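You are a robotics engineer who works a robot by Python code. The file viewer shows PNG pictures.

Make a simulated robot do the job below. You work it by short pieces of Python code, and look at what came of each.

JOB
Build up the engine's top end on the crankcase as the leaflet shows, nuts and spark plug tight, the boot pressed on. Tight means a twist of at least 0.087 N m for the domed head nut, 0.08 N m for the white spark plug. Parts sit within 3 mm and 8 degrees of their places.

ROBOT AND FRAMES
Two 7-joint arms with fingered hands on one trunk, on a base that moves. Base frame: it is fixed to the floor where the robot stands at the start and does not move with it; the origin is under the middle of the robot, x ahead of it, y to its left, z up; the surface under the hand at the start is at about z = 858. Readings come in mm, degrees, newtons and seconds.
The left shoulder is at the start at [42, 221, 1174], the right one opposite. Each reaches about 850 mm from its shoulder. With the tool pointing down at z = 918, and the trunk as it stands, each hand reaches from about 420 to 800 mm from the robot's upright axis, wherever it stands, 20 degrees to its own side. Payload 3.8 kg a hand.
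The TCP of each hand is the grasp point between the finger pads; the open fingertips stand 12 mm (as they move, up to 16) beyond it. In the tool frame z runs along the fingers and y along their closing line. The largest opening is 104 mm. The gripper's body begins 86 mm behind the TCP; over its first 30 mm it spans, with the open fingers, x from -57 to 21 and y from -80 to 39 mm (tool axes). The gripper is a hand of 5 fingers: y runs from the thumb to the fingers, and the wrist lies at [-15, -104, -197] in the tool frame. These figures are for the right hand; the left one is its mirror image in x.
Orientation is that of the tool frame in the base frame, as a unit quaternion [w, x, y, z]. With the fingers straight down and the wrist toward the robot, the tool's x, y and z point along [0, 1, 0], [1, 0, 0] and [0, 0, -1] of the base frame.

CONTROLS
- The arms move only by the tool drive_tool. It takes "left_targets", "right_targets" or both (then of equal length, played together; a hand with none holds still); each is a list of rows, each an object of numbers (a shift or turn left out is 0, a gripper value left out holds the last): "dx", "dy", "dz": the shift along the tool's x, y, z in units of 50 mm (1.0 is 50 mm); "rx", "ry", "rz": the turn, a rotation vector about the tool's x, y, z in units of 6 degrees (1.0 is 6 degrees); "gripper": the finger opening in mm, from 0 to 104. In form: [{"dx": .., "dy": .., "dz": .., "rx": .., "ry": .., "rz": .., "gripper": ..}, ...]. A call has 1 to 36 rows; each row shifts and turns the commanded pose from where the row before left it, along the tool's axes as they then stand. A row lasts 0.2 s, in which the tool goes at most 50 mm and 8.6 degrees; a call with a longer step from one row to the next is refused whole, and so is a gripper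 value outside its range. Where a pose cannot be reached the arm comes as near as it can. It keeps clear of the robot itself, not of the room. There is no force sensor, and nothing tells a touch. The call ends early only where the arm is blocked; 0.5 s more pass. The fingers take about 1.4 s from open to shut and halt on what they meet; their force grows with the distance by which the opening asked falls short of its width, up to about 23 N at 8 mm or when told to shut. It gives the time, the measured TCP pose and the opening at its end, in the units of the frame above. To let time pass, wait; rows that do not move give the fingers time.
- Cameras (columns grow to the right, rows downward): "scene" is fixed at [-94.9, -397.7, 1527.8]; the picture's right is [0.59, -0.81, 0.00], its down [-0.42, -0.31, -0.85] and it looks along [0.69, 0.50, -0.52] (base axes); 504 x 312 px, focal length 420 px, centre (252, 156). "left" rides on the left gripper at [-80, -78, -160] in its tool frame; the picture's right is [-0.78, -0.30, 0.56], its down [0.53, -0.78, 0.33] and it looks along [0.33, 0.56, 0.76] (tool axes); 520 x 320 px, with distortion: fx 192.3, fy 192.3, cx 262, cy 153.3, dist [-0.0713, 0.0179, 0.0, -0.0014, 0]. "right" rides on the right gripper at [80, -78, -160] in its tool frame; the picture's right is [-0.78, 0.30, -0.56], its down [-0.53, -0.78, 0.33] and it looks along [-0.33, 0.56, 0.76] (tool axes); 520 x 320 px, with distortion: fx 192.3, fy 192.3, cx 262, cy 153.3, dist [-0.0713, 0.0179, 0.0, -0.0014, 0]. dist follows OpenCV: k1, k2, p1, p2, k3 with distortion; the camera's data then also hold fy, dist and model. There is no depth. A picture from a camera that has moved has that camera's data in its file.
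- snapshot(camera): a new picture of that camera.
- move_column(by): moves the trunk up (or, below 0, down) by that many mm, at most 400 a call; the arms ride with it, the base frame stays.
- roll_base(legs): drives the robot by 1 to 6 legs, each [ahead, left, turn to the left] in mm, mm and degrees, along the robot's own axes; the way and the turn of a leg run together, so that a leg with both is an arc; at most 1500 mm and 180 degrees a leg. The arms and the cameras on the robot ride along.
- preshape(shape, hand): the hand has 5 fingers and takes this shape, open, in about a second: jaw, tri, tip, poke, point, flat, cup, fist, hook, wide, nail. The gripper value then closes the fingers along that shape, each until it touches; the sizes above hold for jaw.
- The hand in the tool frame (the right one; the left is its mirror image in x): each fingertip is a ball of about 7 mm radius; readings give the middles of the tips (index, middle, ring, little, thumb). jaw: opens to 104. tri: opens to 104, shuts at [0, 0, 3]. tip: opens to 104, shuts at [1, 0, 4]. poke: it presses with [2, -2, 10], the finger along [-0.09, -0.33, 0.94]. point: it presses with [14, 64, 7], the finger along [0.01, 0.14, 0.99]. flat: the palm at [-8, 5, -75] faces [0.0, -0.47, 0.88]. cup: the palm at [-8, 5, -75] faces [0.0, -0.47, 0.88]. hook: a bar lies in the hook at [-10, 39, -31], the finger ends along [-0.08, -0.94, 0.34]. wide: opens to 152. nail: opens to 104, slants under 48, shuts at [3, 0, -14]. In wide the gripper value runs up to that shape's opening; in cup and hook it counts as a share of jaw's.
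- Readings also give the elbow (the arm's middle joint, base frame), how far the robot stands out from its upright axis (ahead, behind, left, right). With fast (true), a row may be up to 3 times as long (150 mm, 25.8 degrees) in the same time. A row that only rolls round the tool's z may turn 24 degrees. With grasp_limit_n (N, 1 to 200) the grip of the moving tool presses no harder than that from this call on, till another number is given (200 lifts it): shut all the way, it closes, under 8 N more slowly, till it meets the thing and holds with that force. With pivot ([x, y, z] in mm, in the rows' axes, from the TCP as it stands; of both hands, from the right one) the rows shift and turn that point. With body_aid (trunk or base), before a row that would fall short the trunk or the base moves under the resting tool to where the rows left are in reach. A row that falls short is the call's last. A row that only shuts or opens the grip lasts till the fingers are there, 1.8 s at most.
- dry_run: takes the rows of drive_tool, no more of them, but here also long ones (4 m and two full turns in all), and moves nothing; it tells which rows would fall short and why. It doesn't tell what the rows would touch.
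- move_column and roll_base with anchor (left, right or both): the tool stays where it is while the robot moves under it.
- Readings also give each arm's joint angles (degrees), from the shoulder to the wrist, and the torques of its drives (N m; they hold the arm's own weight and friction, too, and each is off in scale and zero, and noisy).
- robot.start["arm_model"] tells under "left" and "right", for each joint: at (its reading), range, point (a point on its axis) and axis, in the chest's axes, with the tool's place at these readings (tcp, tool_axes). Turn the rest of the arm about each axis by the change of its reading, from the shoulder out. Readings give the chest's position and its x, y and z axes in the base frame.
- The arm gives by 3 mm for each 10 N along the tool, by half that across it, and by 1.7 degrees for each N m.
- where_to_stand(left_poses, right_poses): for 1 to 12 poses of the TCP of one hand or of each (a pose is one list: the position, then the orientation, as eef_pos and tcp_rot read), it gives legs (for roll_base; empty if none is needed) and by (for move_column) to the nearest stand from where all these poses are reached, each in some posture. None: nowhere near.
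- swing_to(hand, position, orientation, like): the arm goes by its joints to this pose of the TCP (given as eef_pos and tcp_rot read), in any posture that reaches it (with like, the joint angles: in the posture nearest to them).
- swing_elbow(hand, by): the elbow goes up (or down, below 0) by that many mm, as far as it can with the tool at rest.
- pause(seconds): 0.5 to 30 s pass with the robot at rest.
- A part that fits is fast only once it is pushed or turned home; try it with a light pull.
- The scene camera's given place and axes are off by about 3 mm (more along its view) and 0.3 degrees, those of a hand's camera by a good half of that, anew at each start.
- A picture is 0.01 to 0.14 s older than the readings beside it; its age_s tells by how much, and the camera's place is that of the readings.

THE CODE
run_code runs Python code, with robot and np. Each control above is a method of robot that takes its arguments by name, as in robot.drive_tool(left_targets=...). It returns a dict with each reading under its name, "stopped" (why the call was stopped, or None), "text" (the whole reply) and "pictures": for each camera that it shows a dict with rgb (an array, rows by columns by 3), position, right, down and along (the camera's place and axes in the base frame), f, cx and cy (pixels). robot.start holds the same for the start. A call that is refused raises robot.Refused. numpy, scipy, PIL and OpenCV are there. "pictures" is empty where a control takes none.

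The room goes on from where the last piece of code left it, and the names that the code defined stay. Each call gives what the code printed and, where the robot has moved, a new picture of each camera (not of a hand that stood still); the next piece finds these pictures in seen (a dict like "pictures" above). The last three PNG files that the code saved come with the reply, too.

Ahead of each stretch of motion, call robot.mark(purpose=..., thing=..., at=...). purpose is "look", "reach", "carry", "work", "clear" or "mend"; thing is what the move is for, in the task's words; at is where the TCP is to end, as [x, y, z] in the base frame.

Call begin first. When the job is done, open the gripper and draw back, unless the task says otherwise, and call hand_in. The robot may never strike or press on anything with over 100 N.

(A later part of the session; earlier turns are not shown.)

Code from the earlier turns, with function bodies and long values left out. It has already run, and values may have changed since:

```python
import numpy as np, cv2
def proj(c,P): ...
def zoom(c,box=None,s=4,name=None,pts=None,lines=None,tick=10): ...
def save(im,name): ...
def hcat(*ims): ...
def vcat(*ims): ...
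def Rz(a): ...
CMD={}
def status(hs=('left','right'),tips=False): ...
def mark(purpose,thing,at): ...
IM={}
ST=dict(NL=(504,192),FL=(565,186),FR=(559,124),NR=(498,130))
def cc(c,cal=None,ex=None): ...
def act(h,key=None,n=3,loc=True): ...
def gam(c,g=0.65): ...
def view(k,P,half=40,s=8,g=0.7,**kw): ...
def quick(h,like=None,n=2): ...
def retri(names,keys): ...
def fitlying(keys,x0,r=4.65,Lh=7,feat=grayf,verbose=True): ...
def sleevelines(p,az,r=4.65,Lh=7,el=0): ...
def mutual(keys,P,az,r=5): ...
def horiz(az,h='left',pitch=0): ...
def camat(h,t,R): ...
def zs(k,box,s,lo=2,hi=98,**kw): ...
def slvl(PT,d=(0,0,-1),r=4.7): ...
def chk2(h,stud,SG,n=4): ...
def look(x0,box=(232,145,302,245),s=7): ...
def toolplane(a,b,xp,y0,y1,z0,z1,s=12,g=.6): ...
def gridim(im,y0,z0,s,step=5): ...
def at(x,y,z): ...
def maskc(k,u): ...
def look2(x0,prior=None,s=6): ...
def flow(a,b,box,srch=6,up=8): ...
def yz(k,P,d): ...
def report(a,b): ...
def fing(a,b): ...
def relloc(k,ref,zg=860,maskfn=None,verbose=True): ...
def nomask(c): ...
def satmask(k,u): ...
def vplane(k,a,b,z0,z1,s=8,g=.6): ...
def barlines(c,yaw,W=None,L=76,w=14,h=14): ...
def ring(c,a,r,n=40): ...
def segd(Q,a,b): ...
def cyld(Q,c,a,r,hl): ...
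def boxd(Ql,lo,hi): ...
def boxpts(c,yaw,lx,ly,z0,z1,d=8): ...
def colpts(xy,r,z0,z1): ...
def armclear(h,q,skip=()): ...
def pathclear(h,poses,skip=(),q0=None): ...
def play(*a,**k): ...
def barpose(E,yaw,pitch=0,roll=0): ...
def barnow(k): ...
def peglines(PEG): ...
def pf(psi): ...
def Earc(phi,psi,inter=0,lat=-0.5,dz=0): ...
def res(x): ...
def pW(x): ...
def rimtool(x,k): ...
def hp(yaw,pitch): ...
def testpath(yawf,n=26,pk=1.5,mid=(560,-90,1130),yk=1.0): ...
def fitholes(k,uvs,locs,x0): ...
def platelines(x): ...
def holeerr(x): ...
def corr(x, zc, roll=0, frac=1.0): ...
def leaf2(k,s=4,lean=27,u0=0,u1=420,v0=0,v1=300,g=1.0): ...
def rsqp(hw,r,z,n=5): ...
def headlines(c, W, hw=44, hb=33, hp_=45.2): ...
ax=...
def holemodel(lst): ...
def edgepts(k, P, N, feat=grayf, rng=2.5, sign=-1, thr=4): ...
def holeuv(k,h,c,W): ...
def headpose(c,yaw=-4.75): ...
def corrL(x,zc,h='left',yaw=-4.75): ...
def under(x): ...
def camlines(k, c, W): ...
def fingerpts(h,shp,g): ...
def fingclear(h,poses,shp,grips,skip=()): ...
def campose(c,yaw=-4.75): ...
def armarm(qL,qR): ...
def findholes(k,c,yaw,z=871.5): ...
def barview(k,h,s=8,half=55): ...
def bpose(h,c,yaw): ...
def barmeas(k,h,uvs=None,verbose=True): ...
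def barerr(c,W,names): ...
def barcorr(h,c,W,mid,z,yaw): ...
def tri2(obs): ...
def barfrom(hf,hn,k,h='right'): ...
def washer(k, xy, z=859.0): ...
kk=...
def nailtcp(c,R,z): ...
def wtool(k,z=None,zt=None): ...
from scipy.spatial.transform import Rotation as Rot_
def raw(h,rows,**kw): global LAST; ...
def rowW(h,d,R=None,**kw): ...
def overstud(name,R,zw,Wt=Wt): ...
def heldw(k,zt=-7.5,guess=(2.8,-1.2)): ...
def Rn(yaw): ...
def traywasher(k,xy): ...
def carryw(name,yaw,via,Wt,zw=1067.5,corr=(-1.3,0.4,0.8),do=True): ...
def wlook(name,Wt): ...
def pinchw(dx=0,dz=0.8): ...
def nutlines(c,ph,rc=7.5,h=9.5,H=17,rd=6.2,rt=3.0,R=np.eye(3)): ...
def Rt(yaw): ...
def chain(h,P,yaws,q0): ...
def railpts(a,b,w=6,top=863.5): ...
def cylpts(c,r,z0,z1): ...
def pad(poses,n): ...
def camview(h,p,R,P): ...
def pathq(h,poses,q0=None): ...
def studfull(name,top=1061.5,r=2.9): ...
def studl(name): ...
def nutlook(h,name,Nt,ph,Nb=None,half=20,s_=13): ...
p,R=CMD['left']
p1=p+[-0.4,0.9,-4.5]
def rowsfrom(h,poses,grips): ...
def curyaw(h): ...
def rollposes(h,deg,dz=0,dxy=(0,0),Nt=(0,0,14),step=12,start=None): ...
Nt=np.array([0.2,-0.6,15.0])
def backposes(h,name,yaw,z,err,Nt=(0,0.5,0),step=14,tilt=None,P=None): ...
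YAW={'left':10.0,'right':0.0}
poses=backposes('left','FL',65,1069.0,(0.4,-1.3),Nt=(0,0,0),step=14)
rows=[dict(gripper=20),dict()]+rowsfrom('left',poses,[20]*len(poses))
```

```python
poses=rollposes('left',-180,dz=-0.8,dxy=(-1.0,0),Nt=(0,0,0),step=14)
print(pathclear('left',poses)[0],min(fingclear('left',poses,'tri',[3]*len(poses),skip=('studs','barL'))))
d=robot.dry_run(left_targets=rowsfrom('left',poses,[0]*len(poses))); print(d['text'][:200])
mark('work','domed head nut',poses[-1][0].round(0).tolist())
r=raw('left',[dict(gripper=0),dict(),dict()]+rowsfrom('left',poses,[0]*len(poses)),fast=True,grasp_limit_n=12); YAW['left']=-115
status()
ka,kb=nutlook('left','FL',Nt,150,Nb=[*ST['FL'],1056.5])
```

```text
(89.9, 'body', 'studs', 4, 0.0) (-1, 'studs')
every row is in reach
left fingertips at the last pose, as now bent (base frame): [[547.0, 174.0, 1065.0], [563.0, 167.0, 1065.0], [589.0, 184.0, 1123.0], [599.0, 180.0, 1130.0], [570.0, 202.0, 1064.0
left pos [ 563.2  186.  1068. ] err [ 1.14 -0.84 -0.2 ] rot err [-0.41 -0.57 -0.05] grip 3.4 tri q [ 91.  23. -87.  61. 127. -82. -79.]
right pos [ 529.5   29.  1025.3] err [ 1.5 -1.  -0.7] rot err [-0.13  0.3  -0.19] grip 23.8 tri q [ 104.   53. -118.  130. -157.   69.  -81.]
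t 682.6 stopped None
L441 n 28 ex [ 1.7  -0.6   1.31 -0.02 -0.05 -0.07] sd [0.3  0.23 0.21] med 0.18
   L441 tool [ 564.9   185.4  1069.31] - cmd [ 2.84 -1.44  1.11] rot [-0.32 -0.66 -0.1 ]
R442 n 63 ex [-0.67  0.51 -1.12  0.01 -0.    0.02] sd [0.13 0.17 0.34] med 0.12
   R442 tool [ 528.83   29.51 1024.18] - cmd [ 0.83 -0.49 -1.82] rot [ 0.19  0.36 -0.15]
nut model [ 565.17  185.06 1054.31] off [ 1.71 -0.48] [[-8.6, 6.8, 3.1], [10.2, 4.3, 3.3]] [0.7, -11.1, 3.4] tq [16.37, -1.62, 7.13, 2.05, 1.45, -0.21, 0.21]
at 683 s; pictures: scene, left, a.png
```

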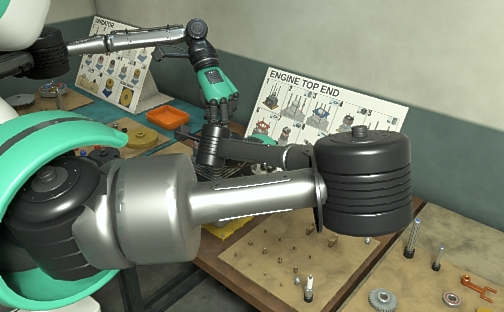

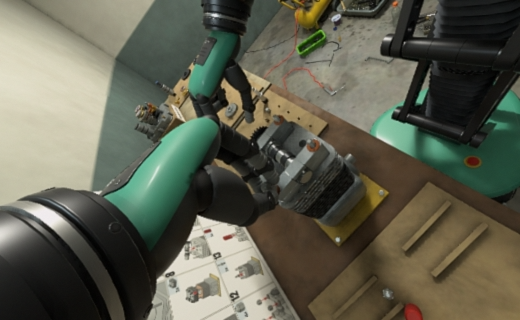

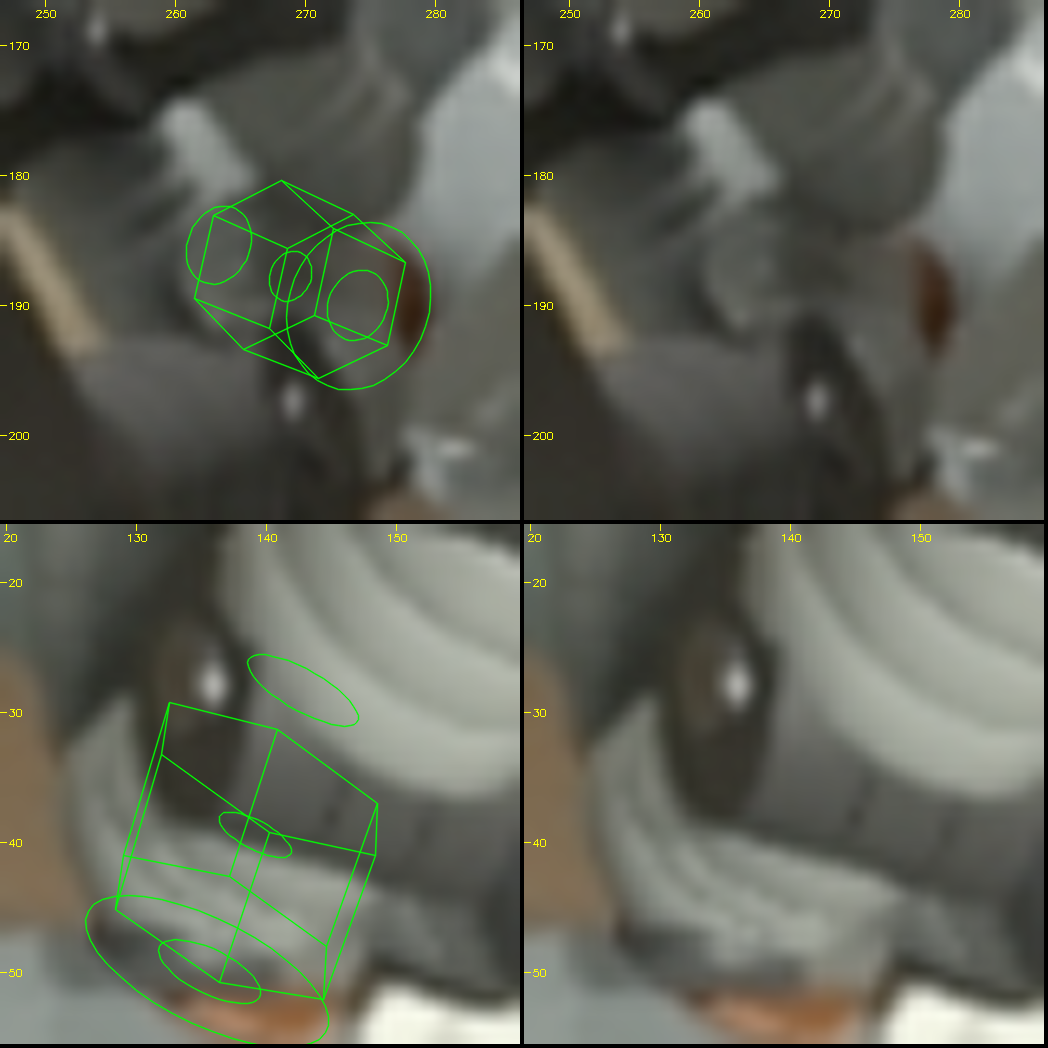

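```python
poses=backposes('left','FL',65,1068.0,(0.3,-1.0),Nt=(0,0,0),step=20)
mark('reach','domed head nut',poses[-1][0].round(0).tolist())
rows=[dict(gripper=21),dict()]+rowsfrom('left',poses,[21]*len(poses))
r=raw('left',rows,fast=True); YAW['left']=65
status()
ka,kb=nutlook('left','FL',Nt,150,Nb=[*ST['FL'],1056.5])
c=np.array([*ST['FL'],1062.])
save(hcat(view('R440',c,half=14,s=20),view(kb,c,half=14,s=20)),'b.png')
```

```text
left pos [ 563.4  186.2 1067.6] err [ 0.24 -0.34 -0.4 ] rot err [-0.17 -0.46 -0.33] grip 19.3 tri q [ 106.    5. -107.   77.   78. -106.  133.]
right pos [ 529.1   28.3 1025.1] err [ 1.1 -1.7 -0.9] rot err [ 0.03  0.3  -0.16] grip 23.8 tri q [ 104.   53. -118.  130. -158.   69.  -81.]
t 686.4 stopped None
L443 n 37 ex [-0.63  0.1   0.61  0.01  0.09 -0.02] sd [0.23 0.26 0.23] med 0.23
   L443 tool [ 562.77  186.3  1068.21] - cmd [-0.39 -0.24  0.21] rot [-0.25 -0.13 -0.27]
R444 n 61 ex [-0.71  0.69 -0.86 -0.03  0.02 -0.01] sd [0.14 0.17 0.34] med 0.11
   R444 tool [ 528.39   28.99 1024.24] - cmd [ 0.39 -1.01 -1.76] rot [ 0.2   0.39 -0.19]
nut model [ 562.7   186.49 1053.2 ] off [-0.76  0.95] [[-9.2, 17.2, 4.3], [9.2, 18.3, 4.2]] [-0.4, -17.9, 2.9] tq [15.45, 1.24, 6.62, -1.36, -0.61, -0.54, 0.08]
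at 686 s; pictures: scene, left, a.png, b.png
```

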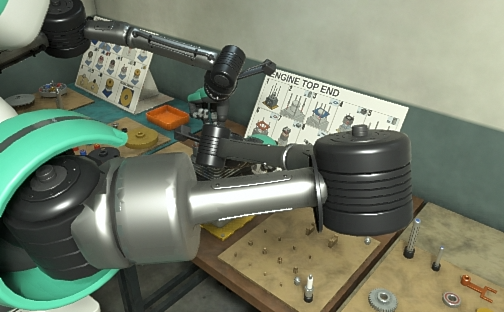

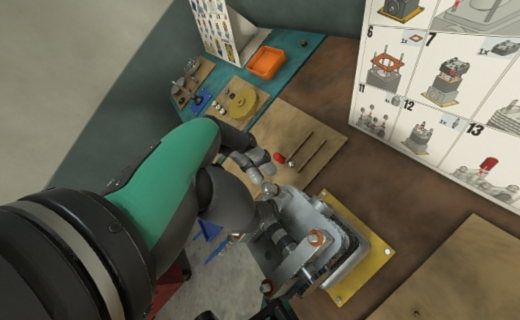

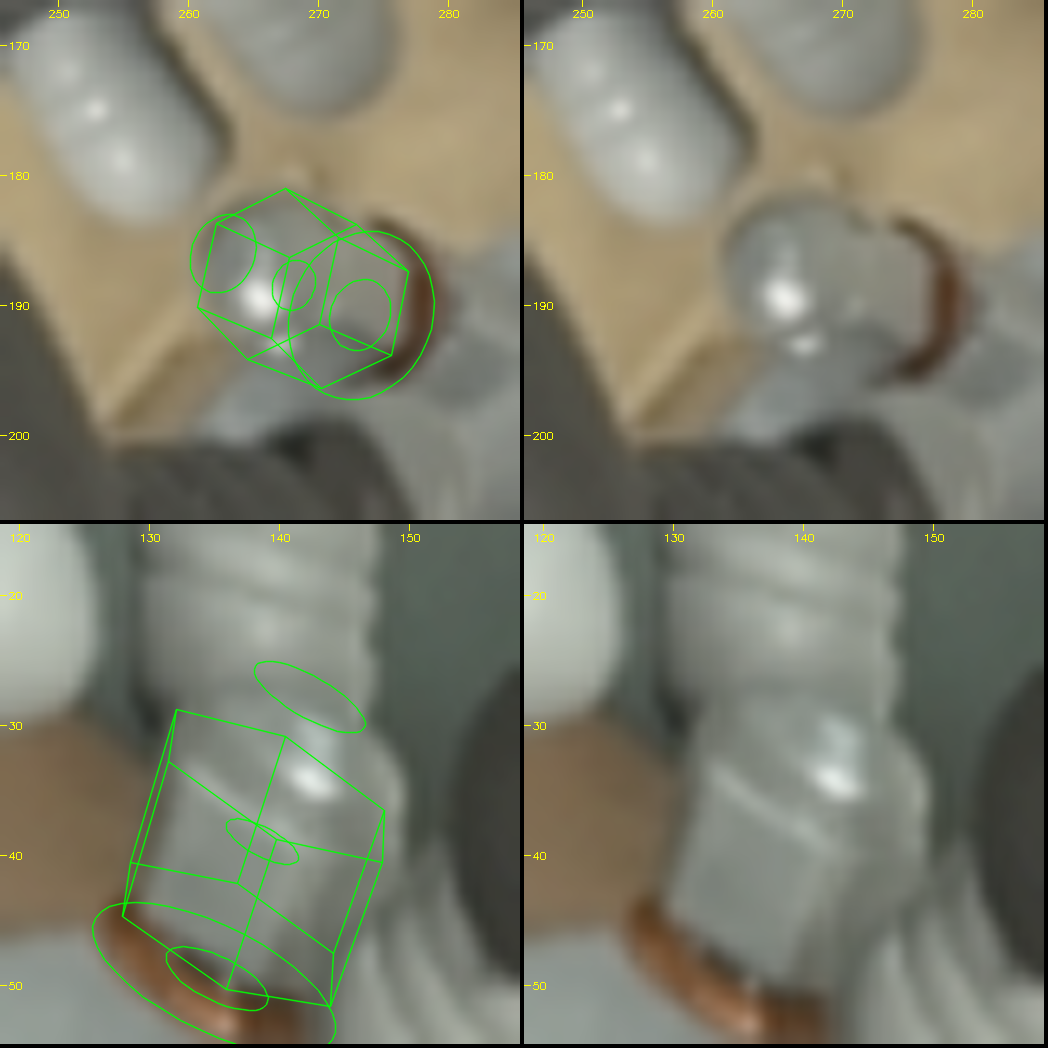

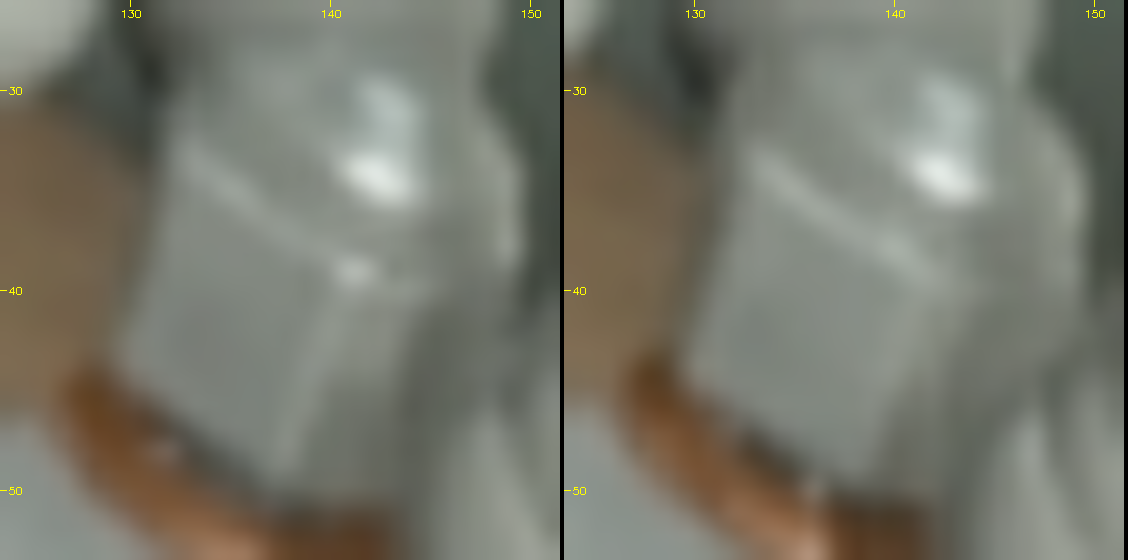

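```python
def centroid(k,uv,rad=2.6,frac=0.5):
    g=np.asarray(gam(k,1.0),float).mean(2); u,v=uv
    for it in range(3):
        U,V=np.meshgrid(np.arange(int(u)-5,int(u)+7),np.arange(int(v)-5,int(v)+7))
        G=g[V,U]; m=np.hypot(U-u,V-v)<=rad
        lo=np.percentile(G[np.hypot(U-u,V-v)<=rad+2],40); hi=G[m].max(); w=np.clip(G-(lo+frac*(hi-lo)),0,None)*m
        u,v=(w*U).sum()/w.sum(),(w*V).sum()/w.sum()
    return np.round([u,v],2)
for k in ('R432','R434','R436','R438','R440','R442','R444'):
    print(k,'NL stud',centroid(k,(63.5,53.5)),'FR',centroid(k,(203,91)),'dome',centroid(k,{'R432':(144.5,20),'R434':(147,24),'R436':(142,27.5)}.get(k,(142,34))))
c=np.array([*ST['FL'],1066.]); print(proj(cc('R444'),np.array([c,c+[0,0,1]])))
c=np.array([*ST['FL'],1058.])
save(vcat(hcat(view(gam('R440',1.0) and 'R440',c,half=12,s=22),view('R444',c,half=12,s=22)),hcat(view('L439',c,half=14,s=22),view('L443',c,half=14,s=22))) if False else vcat(hcat(view('R440',c,half=12,s=18),view('R444',c,half=12,s=18)),hcat(view('L439',c,half=14,s=18),view('L443',c,half=14,s=18))),'a.png')
```

```text
Traceback (most recent call last):
  File "code408", line 10, in <module>
    print(k,'NL stud',centroid(k,(63.5,53.5)),'FR',centroid(k,(203,91)),'dome',centroid(k,{'R432':(144.5,20),'R434':(147,24),'R436':(142,27.5)}.get(k,(142,34))))
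                      ~~~~~~~~^^^^^^^^^^^^^^^
  File "code408", line 2, in centroid
    g=np.asarray(gam(k,1.0),float).mean(2); u,v=uv
      ~~~~~~~~~~^^^^^^^^^^^^^^^^^^
TypeError: float() argument must be a string or a real number, not 'dict'
at 686 s; pictures: none, as the robot has not moved
```

```python
print(IM['R440'].keys())
def centroid(k,uv,rad=2.6,frac=0.5):
    g=np.asarray(IM[k]['rgb'],float).mean(2); u,v=uv
    for it in range(3):
        U,V=np.meshgrid(np.arange(int(u)-5,int(u)+7),np.arange(int(v)-5,int(v)+7))
        G=g[V,U]; m=np.hypot(U-u,V-v)<=rad
        lo=np.percentile(G[np.hypot(U-u,V-v)<=rad+2],40); hi=G[m].max(); w=np.clip(G-(lo+frac*(hi-lo)),0,None)*m
        u,v=(w*U).sum()/w.sum(),(w*V).sum()/w.sum()
    return np.round([u,v],2)
for k in ('R432','R434','R436','R440','R444'):
    print(k,'NL stud',centroid(k,(63.5,53.5)),'FR',centroid(k,(203,91)),'dome',centroid(k,{'R432':(144.5,20),'R434':(147,24),'R436':(142,27.5)}.get(k,(142,34))))
c=np.array([*ST['FL'],1066.]); print(proj(cc('R444'),np.array([c,c+[0,0,1]])))
c=np.array([*ST['FL'],1058.])
save(vcat(hcat(view('R440',c,half=12,s=18),view('R444',c,half=12,s=18)),hcat(view('L439',c,half=14,s=18),view('L443',c,half=14,s=18))),'a.png')
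```

```text
dict_keys(['position', 'right', 'down', 'along', 'f', 'cx', 'cy', 'fy', 'dist', 'model', 'age_s', 'rgb', 'cam', 'tcp', 'R', 'cmd', 'tips', 'ex', 'R0'])
R432 NL stud [63.86 53.98] FR [203.38  91.42] dome [144.52  20.63]
R434 NL stud [62.33 53.91] FR [202.55  91.89] dome [147.18  24.58]
R436 NL stud [62.45 53.57] FR [202.68  91.44] dome [142.08  27.9 ]
R440 NL stud [63.29 54.22] FR [202.96  91.84] dome [142.4   34.35]
R444 NL stud [63.17 53.29] FR [203.24  91.12] dome [142.46  34.26]
[[139.72  35.84]
 [140.09  34.72]]
at 686 s; pictures: a.png
```

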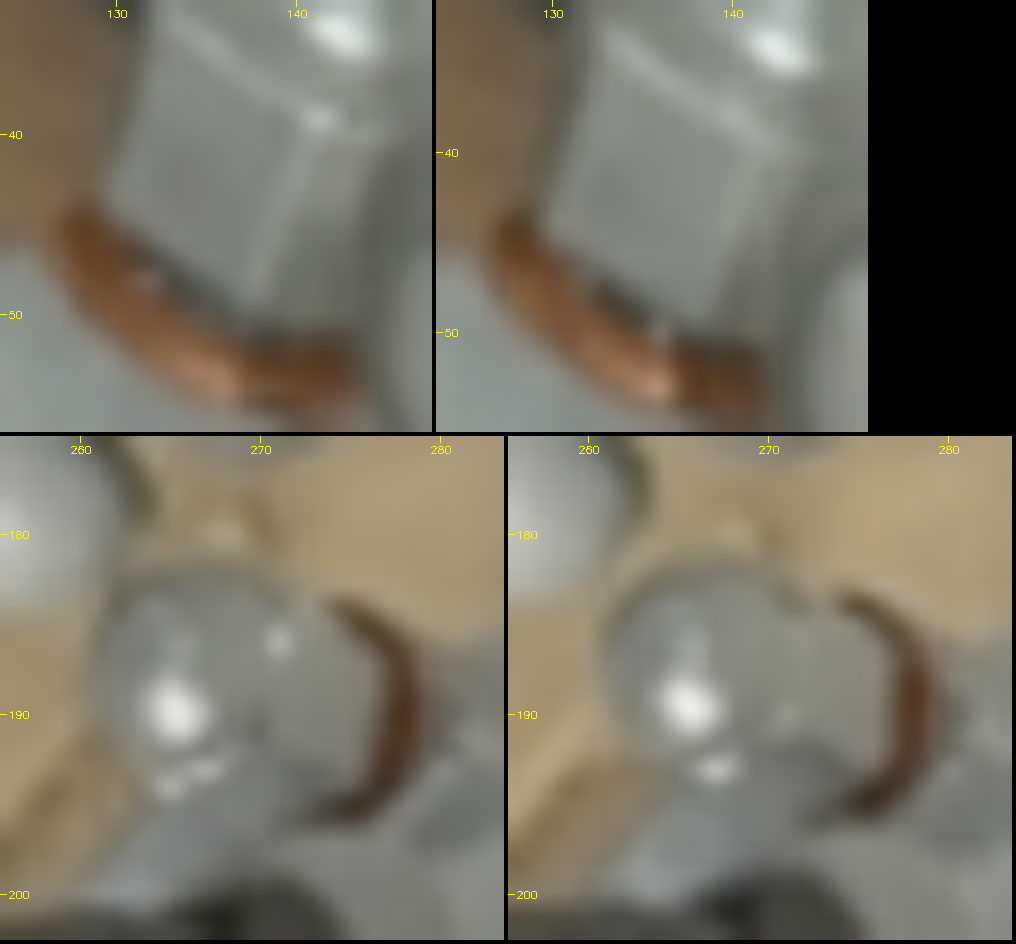

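```python
def stroke(h,name,y1,dz=-0.6,dxy=(-1.0,0),limit=12,step=15,Nt=(0,0,0),check=True,thing='domed head nut'):
    poses=rollposes(h,y1-YAW[h],dz=dz,dxy=dxy,Nt=Nt,step=step)
    rows=rowsfrom(h,poses,[0]*len(poses))
    if check:
        d=robot.dry_run(**{h+'_targets':rows})
        if 'every row' not in d['text']: print(d['text'][:300]); return None
    mark('work',thing,poses[-1][0].round(0).tolist())
    r=raw(h,[dict(gripper=0),dict(),dict()]+rows,fast=True,grasp_limit_n=limit); YAW[h]=y1
    pm=np.array(r[h+'_eef_pos']); print('stroke end err',(pm-CMD[h][0]).round(1),'q',np.round(r[h+'_joint angles']),'tips',r[h+'_fingertips'][:2],r[h+'_fingertips'][4],'tq',r[h+'_joint torques'][4:],'t',r['time_s'])
    return r
def back(h,name,y0,z,err,step=22,g=21,P=None,thing='domed head nut',Nt=(0,0,0)):
    poses=backposes(h,name,y0,z,err,Nt=Nt,step=step,P=P)
    mark('reach',thing,poses[-1][0].round(0).tolist())
    r=raw(h,[dict(gripper=g),dict()]+rowsfrom(h,poses,[g]*len(poses)),fast=True); YAW[h]=y0
    pm=np.array(r[h+'_eef_pos']); print('back',pm,'err',(pm-CMD[h][0]).round(1),'q',np.round(r[h+'_joint angles']),'t',r['time_s'])
    return r
def domeR(guess=(142,35)):
    k=quick('right'); a=centroid(k,(63.3,53.8)); b=centroid(k,(203,91.5)); d=centroid(k,guess)
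    print(k,'dome',d,'rel v',round(d[1]-b[1],2),round(d[1]-0.5*(a[1]+b[1]),2)); return k
r=stroke('left','FL',-145)
if r is not None:
    r=back('left','FL',65,1067.5,(0.2,-0.7))
    kb=domeR(); ka=quick('left')
    c=np.array([*ST['FL'],1059.])
    save(hcat(view('R444',c,half=13,s=18),view(kb,c,half=13,s=18)),'a.png')
```

```text
stroke end err [ 2.  -0.5 -0.2] q [  91.    3.  -86.   31.  124. -107. -111.] tips [[-10.0, 4.9, 4.2], [9.9, 6.7, 3.9]] [-0.1, -9.5, 3.5] tq [1.55, -0.28, 0.14] t 690.9
back [ 563.1  185.5 1067.5] err [-0.2 -0.7  0. ] q [ 108.    4. -109.   77.   80. -104.  133.] t 695.0
R445 dome [142.42  35.81] rel v -56.17 -37.57
at 695 s; pictures: scene, a.png
```

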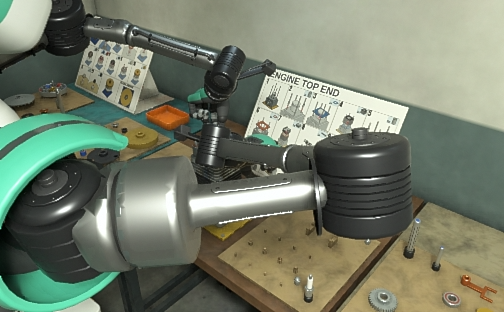

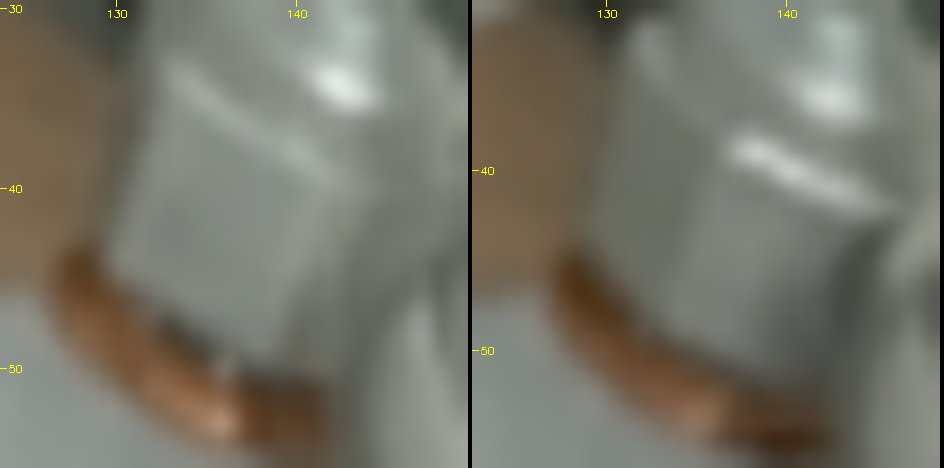

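```python
def domeR(guess=(142,36),n=3):
    v=[]
    for i in range(n):
        k=quick('right'); b=centroid(k,(203,91.5)); d=centroid(k,guess); v.append(d[1]-b[1])
    print(k,'dome',d,'rel v',np.round(v,2)); return k,float(np.mean(v))
last=-56.17; ks=[]
for i in range(2):
    r=stroke('left','FL',-145,limit=8)
    r=back('left','FL',65,1067.0-0.4*i,(0.0,-0.7))
    kb,v=domeR(); ks.append(kb); print('advance px',round(v-last,2))
    if v-last<0.4: break
    last=v
c=np.array([*ST['FL'],1059.])
im=view(ks[0],c,half=13,s=18)
for k in ks[1:]: im=hcat(im,view(k,c,half=13,s=18))
save(im,'a.png')
```

```text
stroke end err [ 1.2 -1.   0.2] q [  92.    3.  -87.   31.  125. -107. -111.] tips [[-9.5, 7.3, 4.4], [9.0, 4.7, 3.0]] [-0.3, -10.8, 3.2] tq [1.4, -0.14, 0.05] t 699.8
back [ 564.2  185.  1068. ] err [ 0.7 -1.2  1. ] q [ 109.    4. -111.   77.   82. -103.  133.] t 704.6
R449 dome [142.23  35.79] rel v [-55.59 -55.57 -55.58]
advance px 0.59
stroke end err [ 0.9 -0.1  1.9] q [  92.    3.  -89.   32.  126. -107. -111.] tips [[-8.4, 6.1, 4.5], [9.3, 6.8, 3.0]] [-1.0, -10.4, 3.5] tq [1.42, 0.41, -0.06] t 709.3
back [ 563.1  184.  1068.2] err [-0.4 -2.2  1.6] q [ 108.    4. -110.   77.   81. -103.  133.] t 713.3
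R452 dome [141.53  35.56] rel v [-55.25 -55.25 -55.27]
advance px 0.32
at 713 s; pictures: scene, a.png
```

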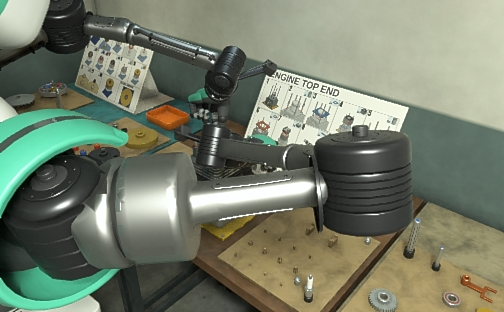

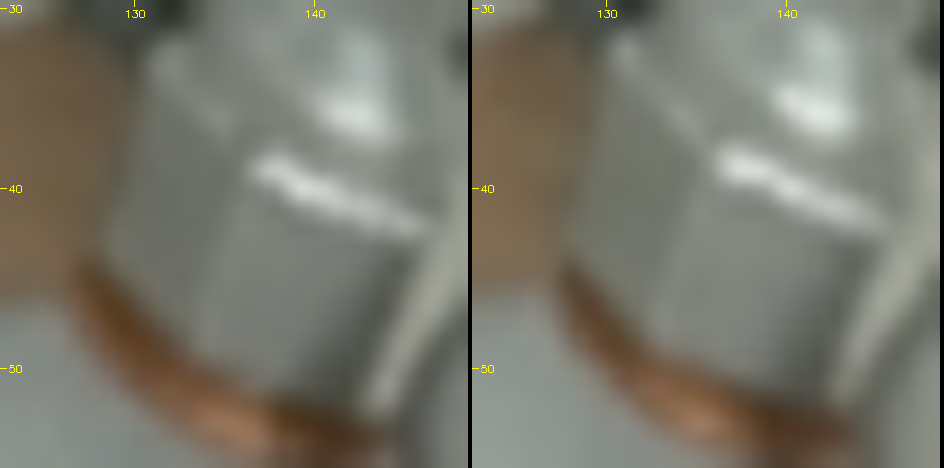

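```python
from scipy.ndimage import map_coordinates
def vprofile(k,P,zs,n=5,wid=1.5):
    c=cc(k); C=np.array(IM[k]['position']); d=C[:2]-P[:2]; d/=np.linalg.norm(d); t=np.array([-d[1],d[0]])
    out=[]
    for z in zs:
        uv=proj(c,np.array([[*(P[:2]+6.0*d+t*s_),z] for s_ in np.linspace(-wid,wid,n)]))
        out.append([map_coordinates(IM[k]['rgb'][:,:,ch].astype(float),[uv[:,1],uv[:,0]],order=3).mean() for ch in range(3)])
    return np.array(out)
import matplotlib
matplotlib.use('Agg')
import matplotlib.pyplot as plt
zs=np.arange(1046,1075,0.25)
fig,ax=plt.subplots(2,1,figsize=(11,8))
kk=act('right')
for k in ('R436','R440','R444',kk):
    pr=vprofile(k,np.array([*ST['FL'],0]),zs); ax[0].plot(zs,(pr[:,0]-pr[:,2])/pr.sum(1),label=k); ax[1].plot(zs,pr.mean(1))
ax[0].legend(); ax[0].grid(); ax[1].grid(); fig.savefig('a.png')
```

```text
Traceback (most recent call last):
  File "code412", line 9, in <module>
    import matplotlib
ModuleNotFoundError: No module named 'matplotlib'
at 713 s; pictures: none, as the robot has not moved
```

```python
from PIL import Image, ImageDraw
def upright(k,P,z0=1046,z1=1076,w=10,s=16,off=6.0,g=1.0):
    c=cc(k); C=np.array(IM[k]['position']); P=np.array(P[:2]); d=C[:2]-P; d/=np.linalg.norm(d); t=np.array([-d[1],d[0]])
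    S,Z=np.meshgrid(np.arange(-w,w,1/s),np.arange(z1,z0,-1/s))
    X=np.stack([P[0]+off*d[0]+t[0]*S,P[1]+off*d[1]+t[1]*S,Z],-1).reshape(-1,3)
    uv=proj(c,X)
    a=np.stack([map_coordinates(IM[k]['rgb'][:,:,ch].astype(float),[uv[:,1],uv[:,0]],order=3,mode='nearest') for ch in range(3)],-1).reshape(*S.shape,3)
    im=Image.fromarray((255*(np.clip(a,0,255)/255)**g).astype(np.uint8)); dr=ImageDraw.Draw(im)
    for z in range(int(z0)+1,int(z1)):
        y=(z1-z)*s
        dr.line([(0,y),(12 if z%2 else 22,y)],fill=(255,255,0))
        if z%2==0: dr.text((24,y-5),str(z),fill=(255,255,0))
    dr.line([(w*s,0),(w*s,14)],fill=(0,255,0)); dr.text((2,2),k,fill=(255,255,255))
    return im
kk=act('right')
ims=[upright(k,ST['FL']) for k in ('R436','R440','R444',kk)]
im=ims[0]
for a in ims[1:]: im=hcat(im,a)
save(im,'a.png')
```

```text
R453 n 62 ex [-0.64 -0.18  0.11 -0.03  0.06 -0.01] sd [0.15 0.19 0.33] med 0.10
   R453 tool [ 528.36   28.82 1024.21] - cmd [ 0.36 -1.18 -1.79] rot [ 0.2   0.42 -0.19]
Traceback (most recent call last):
  File "code413", line 18, in <module>
    for a in ims[1:]: im=hcat(im,a)
                         ~~~~^^^^^^
AttributeError: 'Image' object has no attribute 'shape'. Did you mean: 'save'?
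at 713 s; pictures: none, as the robot has not moved
```

```python
def row(ims):
    im=np.array(ims[0])
    for a in ims[1:]: im=hcat(im,np.array(a))
    return im
save(row(ims),'a.png')
```

```text
at 713 s; pictures: a.png
```

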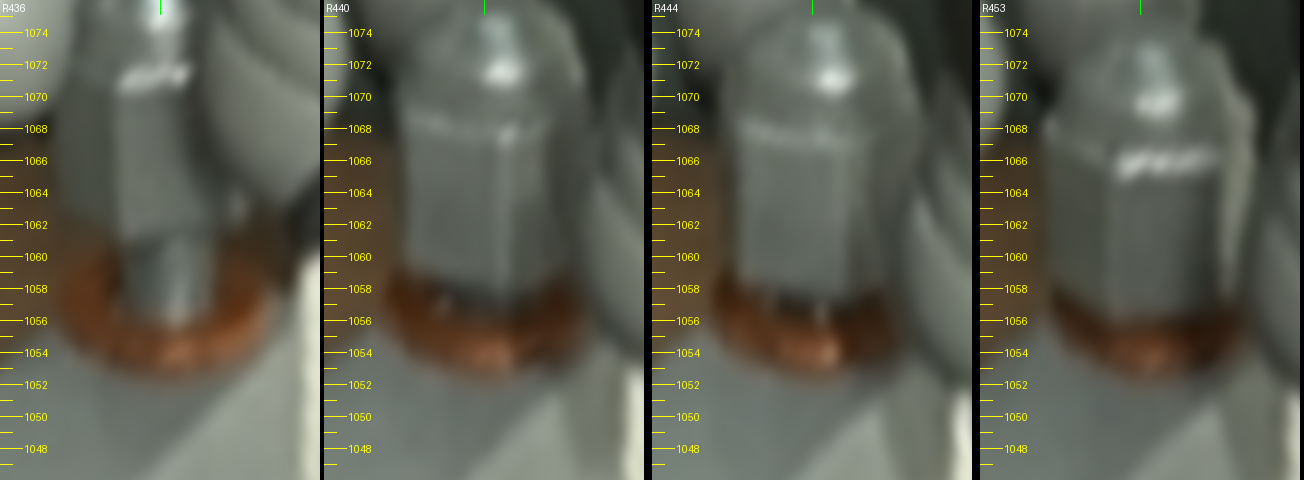

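```python
last=-55.26; ks=[]
for i in range(2):
    r=stroke('left','FL',-145,limit=12,dz=(1.3 if i==0 else -0.3))
    r=back('left','FL',65,1068.2,(0.0,-1.0))
    kb,v=domeR(); ks.append(act('right')); print('advance px',round(v-last,2))
    adv=v-last; last=v
    if adv<0.3: break
save(row([upright(k,ST['FL']) for k in ['R453']+ks]),'a.png')
```

```text
stroke end err [ 1.  -0.8  0.6] q [  92.    4.  -89.   32.  126. -106. -112.] tips [[-8.8, 7.6, 3.5], [8.7, 5.6, 3.8]] [-2.9, -10.3, 2.8] tq [1.45, -0.28, 0.08] t 718.2
back [ 563.5  184.1 1068.3] err [ 0.  -2.4  0.1] q [ 111.    3. -113.   77.   84. -102.  133.] t 722.3
R456 dome [141.69  36.57] rel v [-54.7  -54.71 -54.68]
R457 n 61 ex [-0.41 -0.02 -0.15 -0.04 -0.   -0.01] sd [0.13 0.17 0.34] med 0.10
   R457 tool [ 528.49   28.98 1024.35] - cmd [ 0.49 -1.02 -1.65] rot [ 0.18  0.34 -0.2 ]
advance px 0.56
stroke end err [ 2.  -0.2 -0.2] q [  92.    3.  -89.   31.  126. -107. -112.] tips [[-8.5, 6.4, 3.1], [8.5, 5.9, 3.1]] [-1.8, -9.2, 3.3] tq [1.52, -0.75, 0.25] t 727.0
back [ 563.2  184.6 1069.5] err [-0.3 -1.9  1.3] q [ 110.    3. -112.   77.   82. -102.  133.] t 731.0
R460 dome [141.81  37.13] rel v [-54.02 -54.05 -54.01]
R461 n 62 ex [-0.7  -0.8   0.38 -0.04  0.05 -0.02] sd [0.15 0.18 0.34] med 0.10
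   R461 tool [ 528.2    29.1  1024.48] - cmd [ 0.2  -0.9  -1.52] rot [ 0.18  0.39 -0.19]
advance px 0.67
at 731 s; pictures: scene, a.png
```

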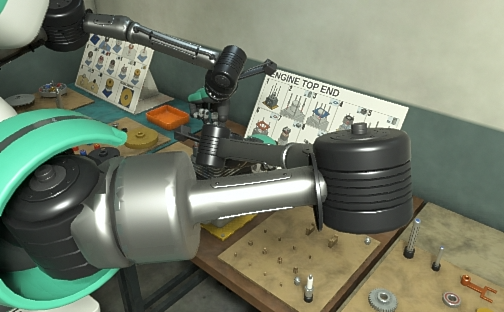

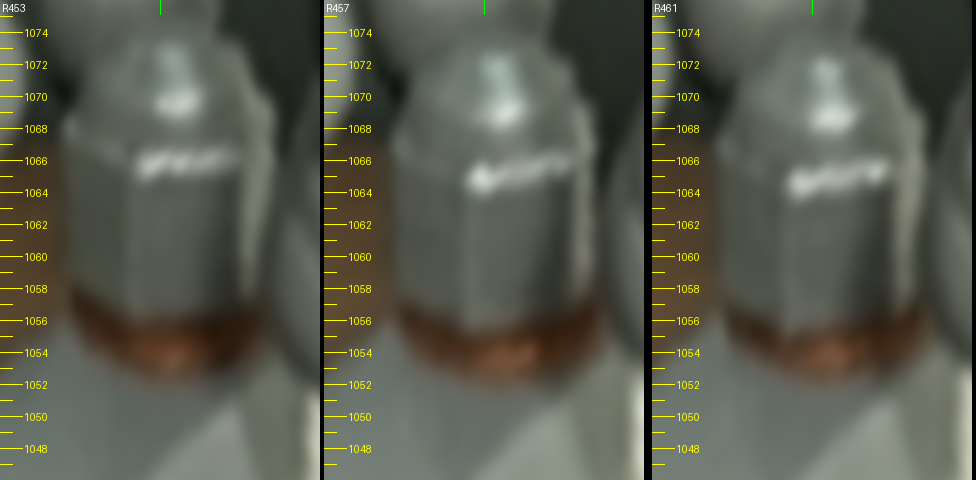

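```python
ks=[]
for i in range(2):
    r=stroke('left','FL',-145,limit=14,dz=-0.2)
    r=back('left','FL',65,1068.0,(0.0,-1.4))
    kb,v=domeR((142,37)); ks.append(act('right')); print('advance px',round(v-last,2))
    adv=v-last; last=v
    if adv<0.35: break
save(row([upright(k,ST['FL']) for k in ['R461']+ks]),'a.png')
```

```text
stroke end err [ 1.1 -0.2  1.2] q [  93.    4.  -90.   32.  127. -106. -111.] tips [[-8.9, 5.3, 1.8], [8.8, 7.1, 3.3]] [2.7, -8.8, 1.7] tq [1.38, -0.45, 0.22] t 735.9
back [ 562.9  184.7 1068.7] err [-0.6 -2.2  0.7] q [ 109.    4. -111.   77.   82. -103.  133.] t 740.0
R464 dome [141.07  38.06] rel v [-53.38 -53.41 -53.38]
R465 n 61 ex [-0.12 -1.1  -0.46 -0.04  0.   -0.02] sd [0.13 0.17 0.35] med 0.10
   R465 tool [ 528.38   29.   1024.54] - cmd [ 0.38 -1.   -1.46] rot [ 0.17  0.33 -0.19]
advance px 0.64
stroke end err [ 0.3 -2.1  5.5] q [  93.    4.  -90.   32.  127. -106. -112.] tips [[-8.9, 4.5, 4.5], [9.0, 4.4, 1.6]] [-4.5, -9.7, 2.1] tq [0.15, -0.68, 0.26] t 744.7
back [ 562.8  184.5 1069.4] err [-0.7 -2.4  1.4] q [ 110.    3. -112.   77.   84. -102.  133.] t 748.5
R468 dome [141.07  38.54] rel v [-53.07 -53.05 -53.05]
R469 n 61 ex [-0.05 -1.08 -0.44 -0.04  0.   -0.01] sd [0.14 0.17 0.35] med 0.11
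   R469 tool [ 528.55   29.12 1024.46] - cmd [ 0.55 -0.88 -1.54] rot [ 0.17  0.33 -0.19]
advance px 0.33
at 749 s; pictures: scene, a.png
```

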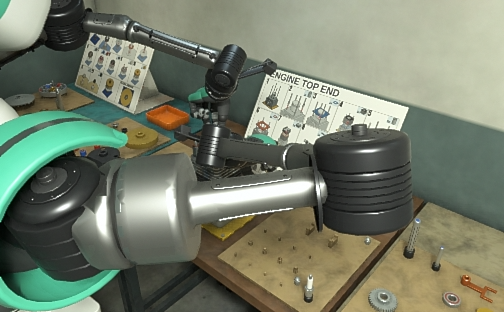

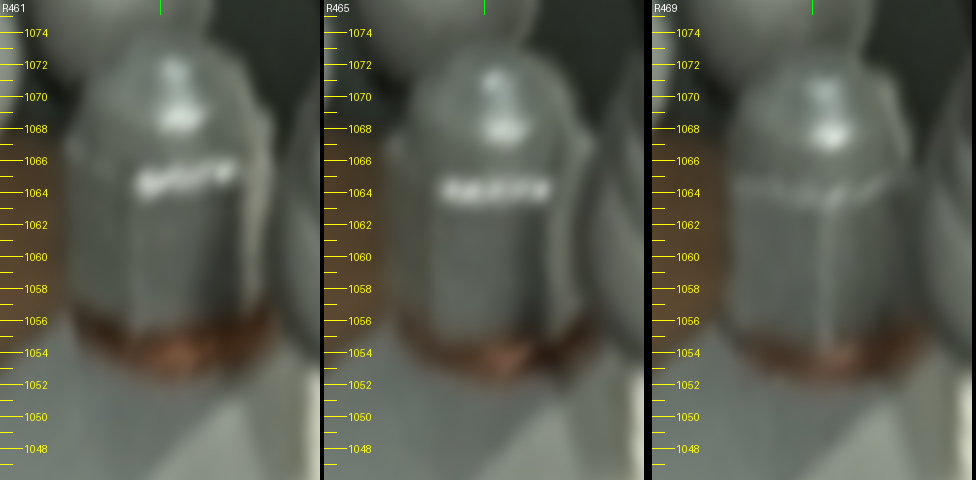

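```python
p,R=CMD['left']
mark('work','domed head nut',p.round(0).tolist())
r=raw('left',[rowW('left',[0.5,1.0,-1.0]),dict(gripper=0),dict(),dict()],grasp_limit_n=200)
print(r['left_fingertips'],r['left_joint torques'],r['left_eef_pos'])
poses=rollposes('left',-30,Nt=(0,0,0),step=8)
r=raw('left',rowsfrom('left',poses,[0]*len(poses))); YAW['left']=35
print(r['left_fingertips'],r['left_joint torques'],r['left_eef_pos'])
ka=quick('left'); kb=act('right')
save(row([upright('R469',ST['FL']),upright(kb,ST['FL']),zoom(gam(ka,0.8),(250,170,285,205),s=14)]),'a.png')
```

```text
[[-9.4, 6.1, 4.1], [9.1, 6.7, 3.4], [25.2, -7.3, -59.3], [36.4, -7.2, -65.2], [0.0, -10.4, 2.8]] [15.34, 2.48, 5.53, -2.72, -0.69, -0.8, 0.07] [563.4, 185.0, 1066.5]
[[-8.7, -4.2, 1.3], [9.1, -0.1, 0.3], [25.2, -4.6, -65.0], [36.7, -4.9, -70.7], [2.0, -2.3, 0.8]] [12.94, 4.71, 3.39, -4.08, -2.0, -0.32, 0.23] [558.6, 183.1, 1072.8]
R471 n 74 ex [ 0.7  -0.79  0.94 -0.03 -0.05  0.02] sd [0.13 0.18 0.36] med 0.12
   R471 tool [ 526.3    28.71 1025.54] - cmd [-1.7  -1.29 -0.46] rot [ 0.22  0.24 -0.16]
at 752 s; pictures: scene, left, a.png
```

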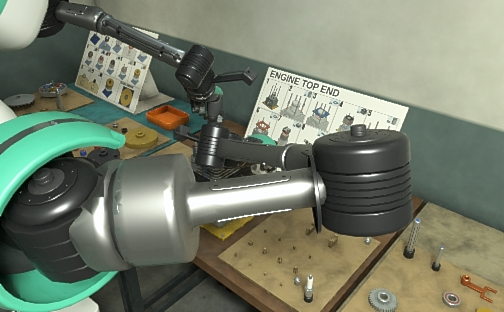

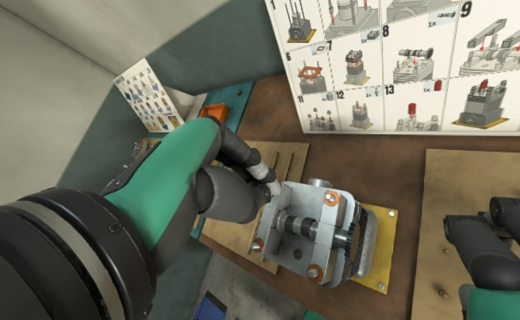

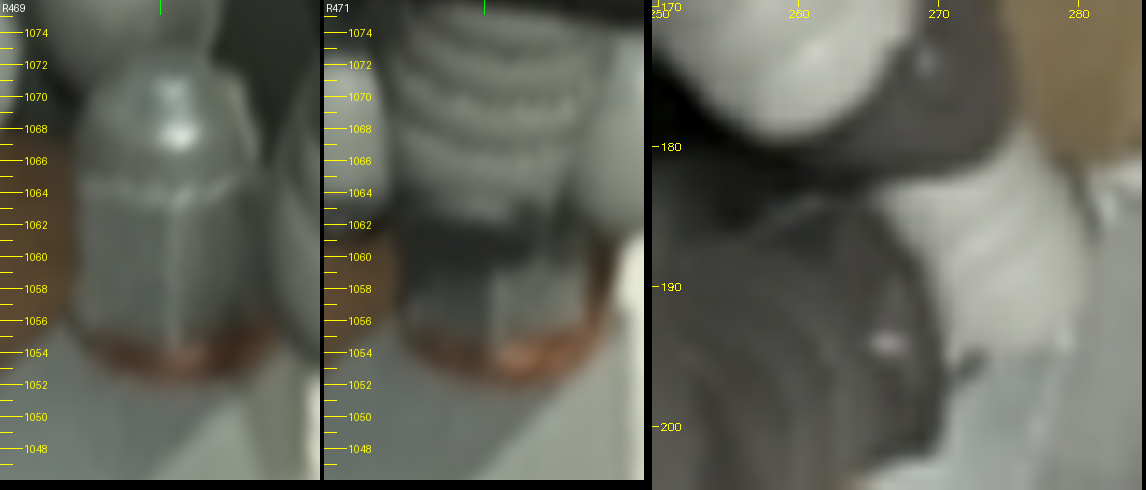

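```python
poses=backposes('left','FL',72,1064.0,(0.0,-1.4),Nt=(0,0,0),step=12)
mark('mend','domed head nut',poses[-1][0].round(0).tolist())
r=raw('left',[dict(gripper=21),dict(),dict()]+rowsfrom('left',poses,[21]*len(poses)),fast=True,grasp_limit_n=14); YAW['left']=72
print(r['left_fingertips'],r['left_joint torques'],r['left_eef_pos'],CMD['left'][0])
ka=act('left'); kb=act('right')
save(row([upright('R469',ST['FL'],w=16,z1=1080),upright(kb,ST['FL'],w=22,z1=1080)]),'a.png')
save(view(ka,np.array([*ST['FL'],1060]),half=22,s=14,lines=nutlines(np.array([*ST['FL'],1053.5]),28,6.7,9.7,15.5)),'b.png')
```

```text
[[-9.4, 18.1, 3.8], [8.7, 17.8, 3.6], [25.9, -7.2, -56.2], [37.0, -7.7, -62.0], [0.0, -18.2, 3.4]] [15.42, 2.08, 5.84, -2.2, -0.62, -0.44, 0.06] [562.4, 185.1, 1065.1] [ 563.46  186.94 1064.  ]
L472 n 33 ex [-1.03  0.22 -1.37  0.08  0.09 -0.08] sd [0.24 0.24 0.22] med 0.28
   L472 tool [ 561.37  185.32 1063.73] - cmd [-2.09 -1.62 -0.27] rot [-0.3  -0.16 -0.09]
R473 n 59 ex [ 0.96 -0.2   0.31 -0.04 -0.03 -0.02] sd [0.14 0.17 0.34] med 0.11
   R473 tool [ 528.76   29.3  1024.21] - cmd [ 0.76 -0.7  -1.79] rot [ 0.17  0.3  -0.21]
at 754 s; pictures: scene, left, a.png, b.png
```

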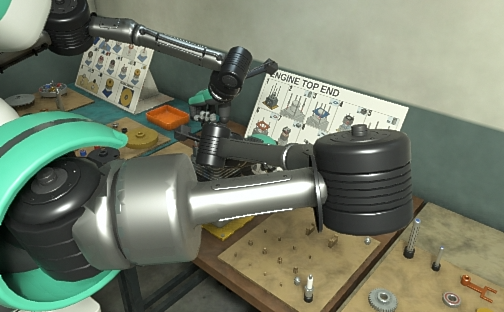

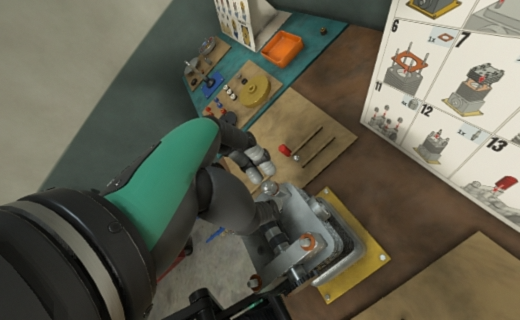

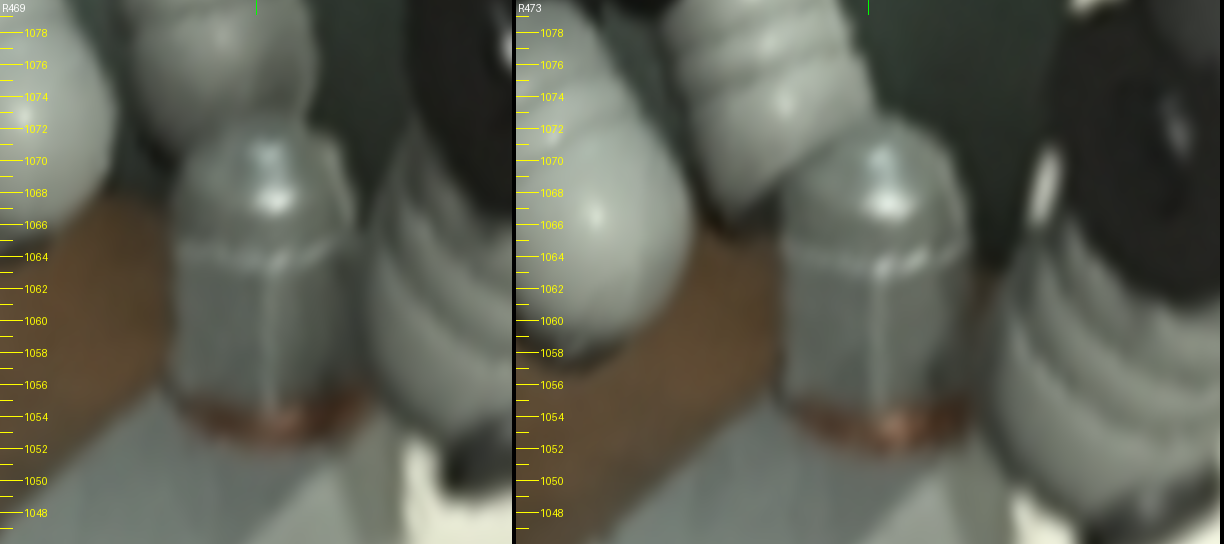

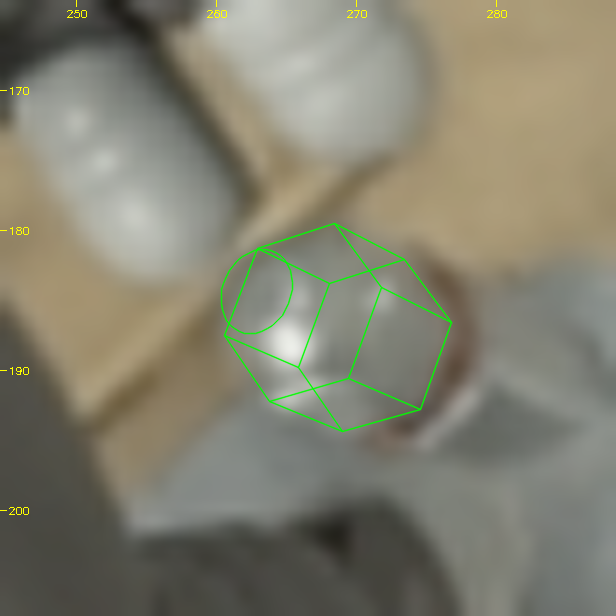

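```python
p,R=CMD['left']
mark('work','domed head nut',p.round(0).tolist())
r=raw('left',[rowW('left',[1.5,0.5,-0.7]),dict(gripper=0),dict(),dict()],grasp_limit_n=20)
print(r['left_fingertips'],r['left_joint torques'],r['left_eef_pos'])
kb0=act('right')
poses=rollposes('left',-22,Nt=(0,0,0),step=8)
r=raw('left',rowsfrom('left',poses,[0]*len(poses))); YAW['left']=50
print(r['left_fingertips'],r['left_joint torques'],r['left_eef_pos'])
ka=quick('left'); kb=act('right')
save(row([upright(kb0,ST['FL'],w=16,z1=1080),upright(kb,ST['FL'],w=16,z1=1080),zoom(gam(ka,0.8),(250,170,285,205),s=10)]),'a.png')
```

```text
[[-9.1, 3.6, 2.0], [8.6, 3.7, 3.0], [24.7, -6.8, -59.1], [36.0, -7.1, -64.5], [0.0, -6.3, 1.1]] [15.28, 3.31, 4.75, -2.74, -1.23, 0.21, 0.36] [561.9, 184.8, 1065.6]
R474 n 67 ex [-0.83 -0.41 -0.56  0.    0.06  0.  ] sd [0.13 0.18 0.35] med 0.12
   R474 tool [ 527.17   28.49 1024.84] - cmd [-0.83 -1.51 -1.16] rot [ 0.21  0.23 -0.2 ]
[[-7.9, -1.3, 1.5], [11.0, -9.0, -3.1], [25.4, -4.3, -65.9], [36.1, -7.3, -69.9], [-0.8, -0.7, -0.1]] [14.15, 6.9, 2.58, -3.17, -1.2, -1.97, 0.01] [562.4, 179.1, 1067.6]
R476 n 69 ex [-0.57  0.04 -0.75 -0.04  0.11  0.1 ] sd [0.14 0.19 0.33] med 0.11
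   R476 tool [ 527.63   27.24 1025.05] - cmd [-0.37 -2.76 -0.95] rot [ 0.28  0.38 -0.19]
at 757 s; pictures: scene, left, a.png
```

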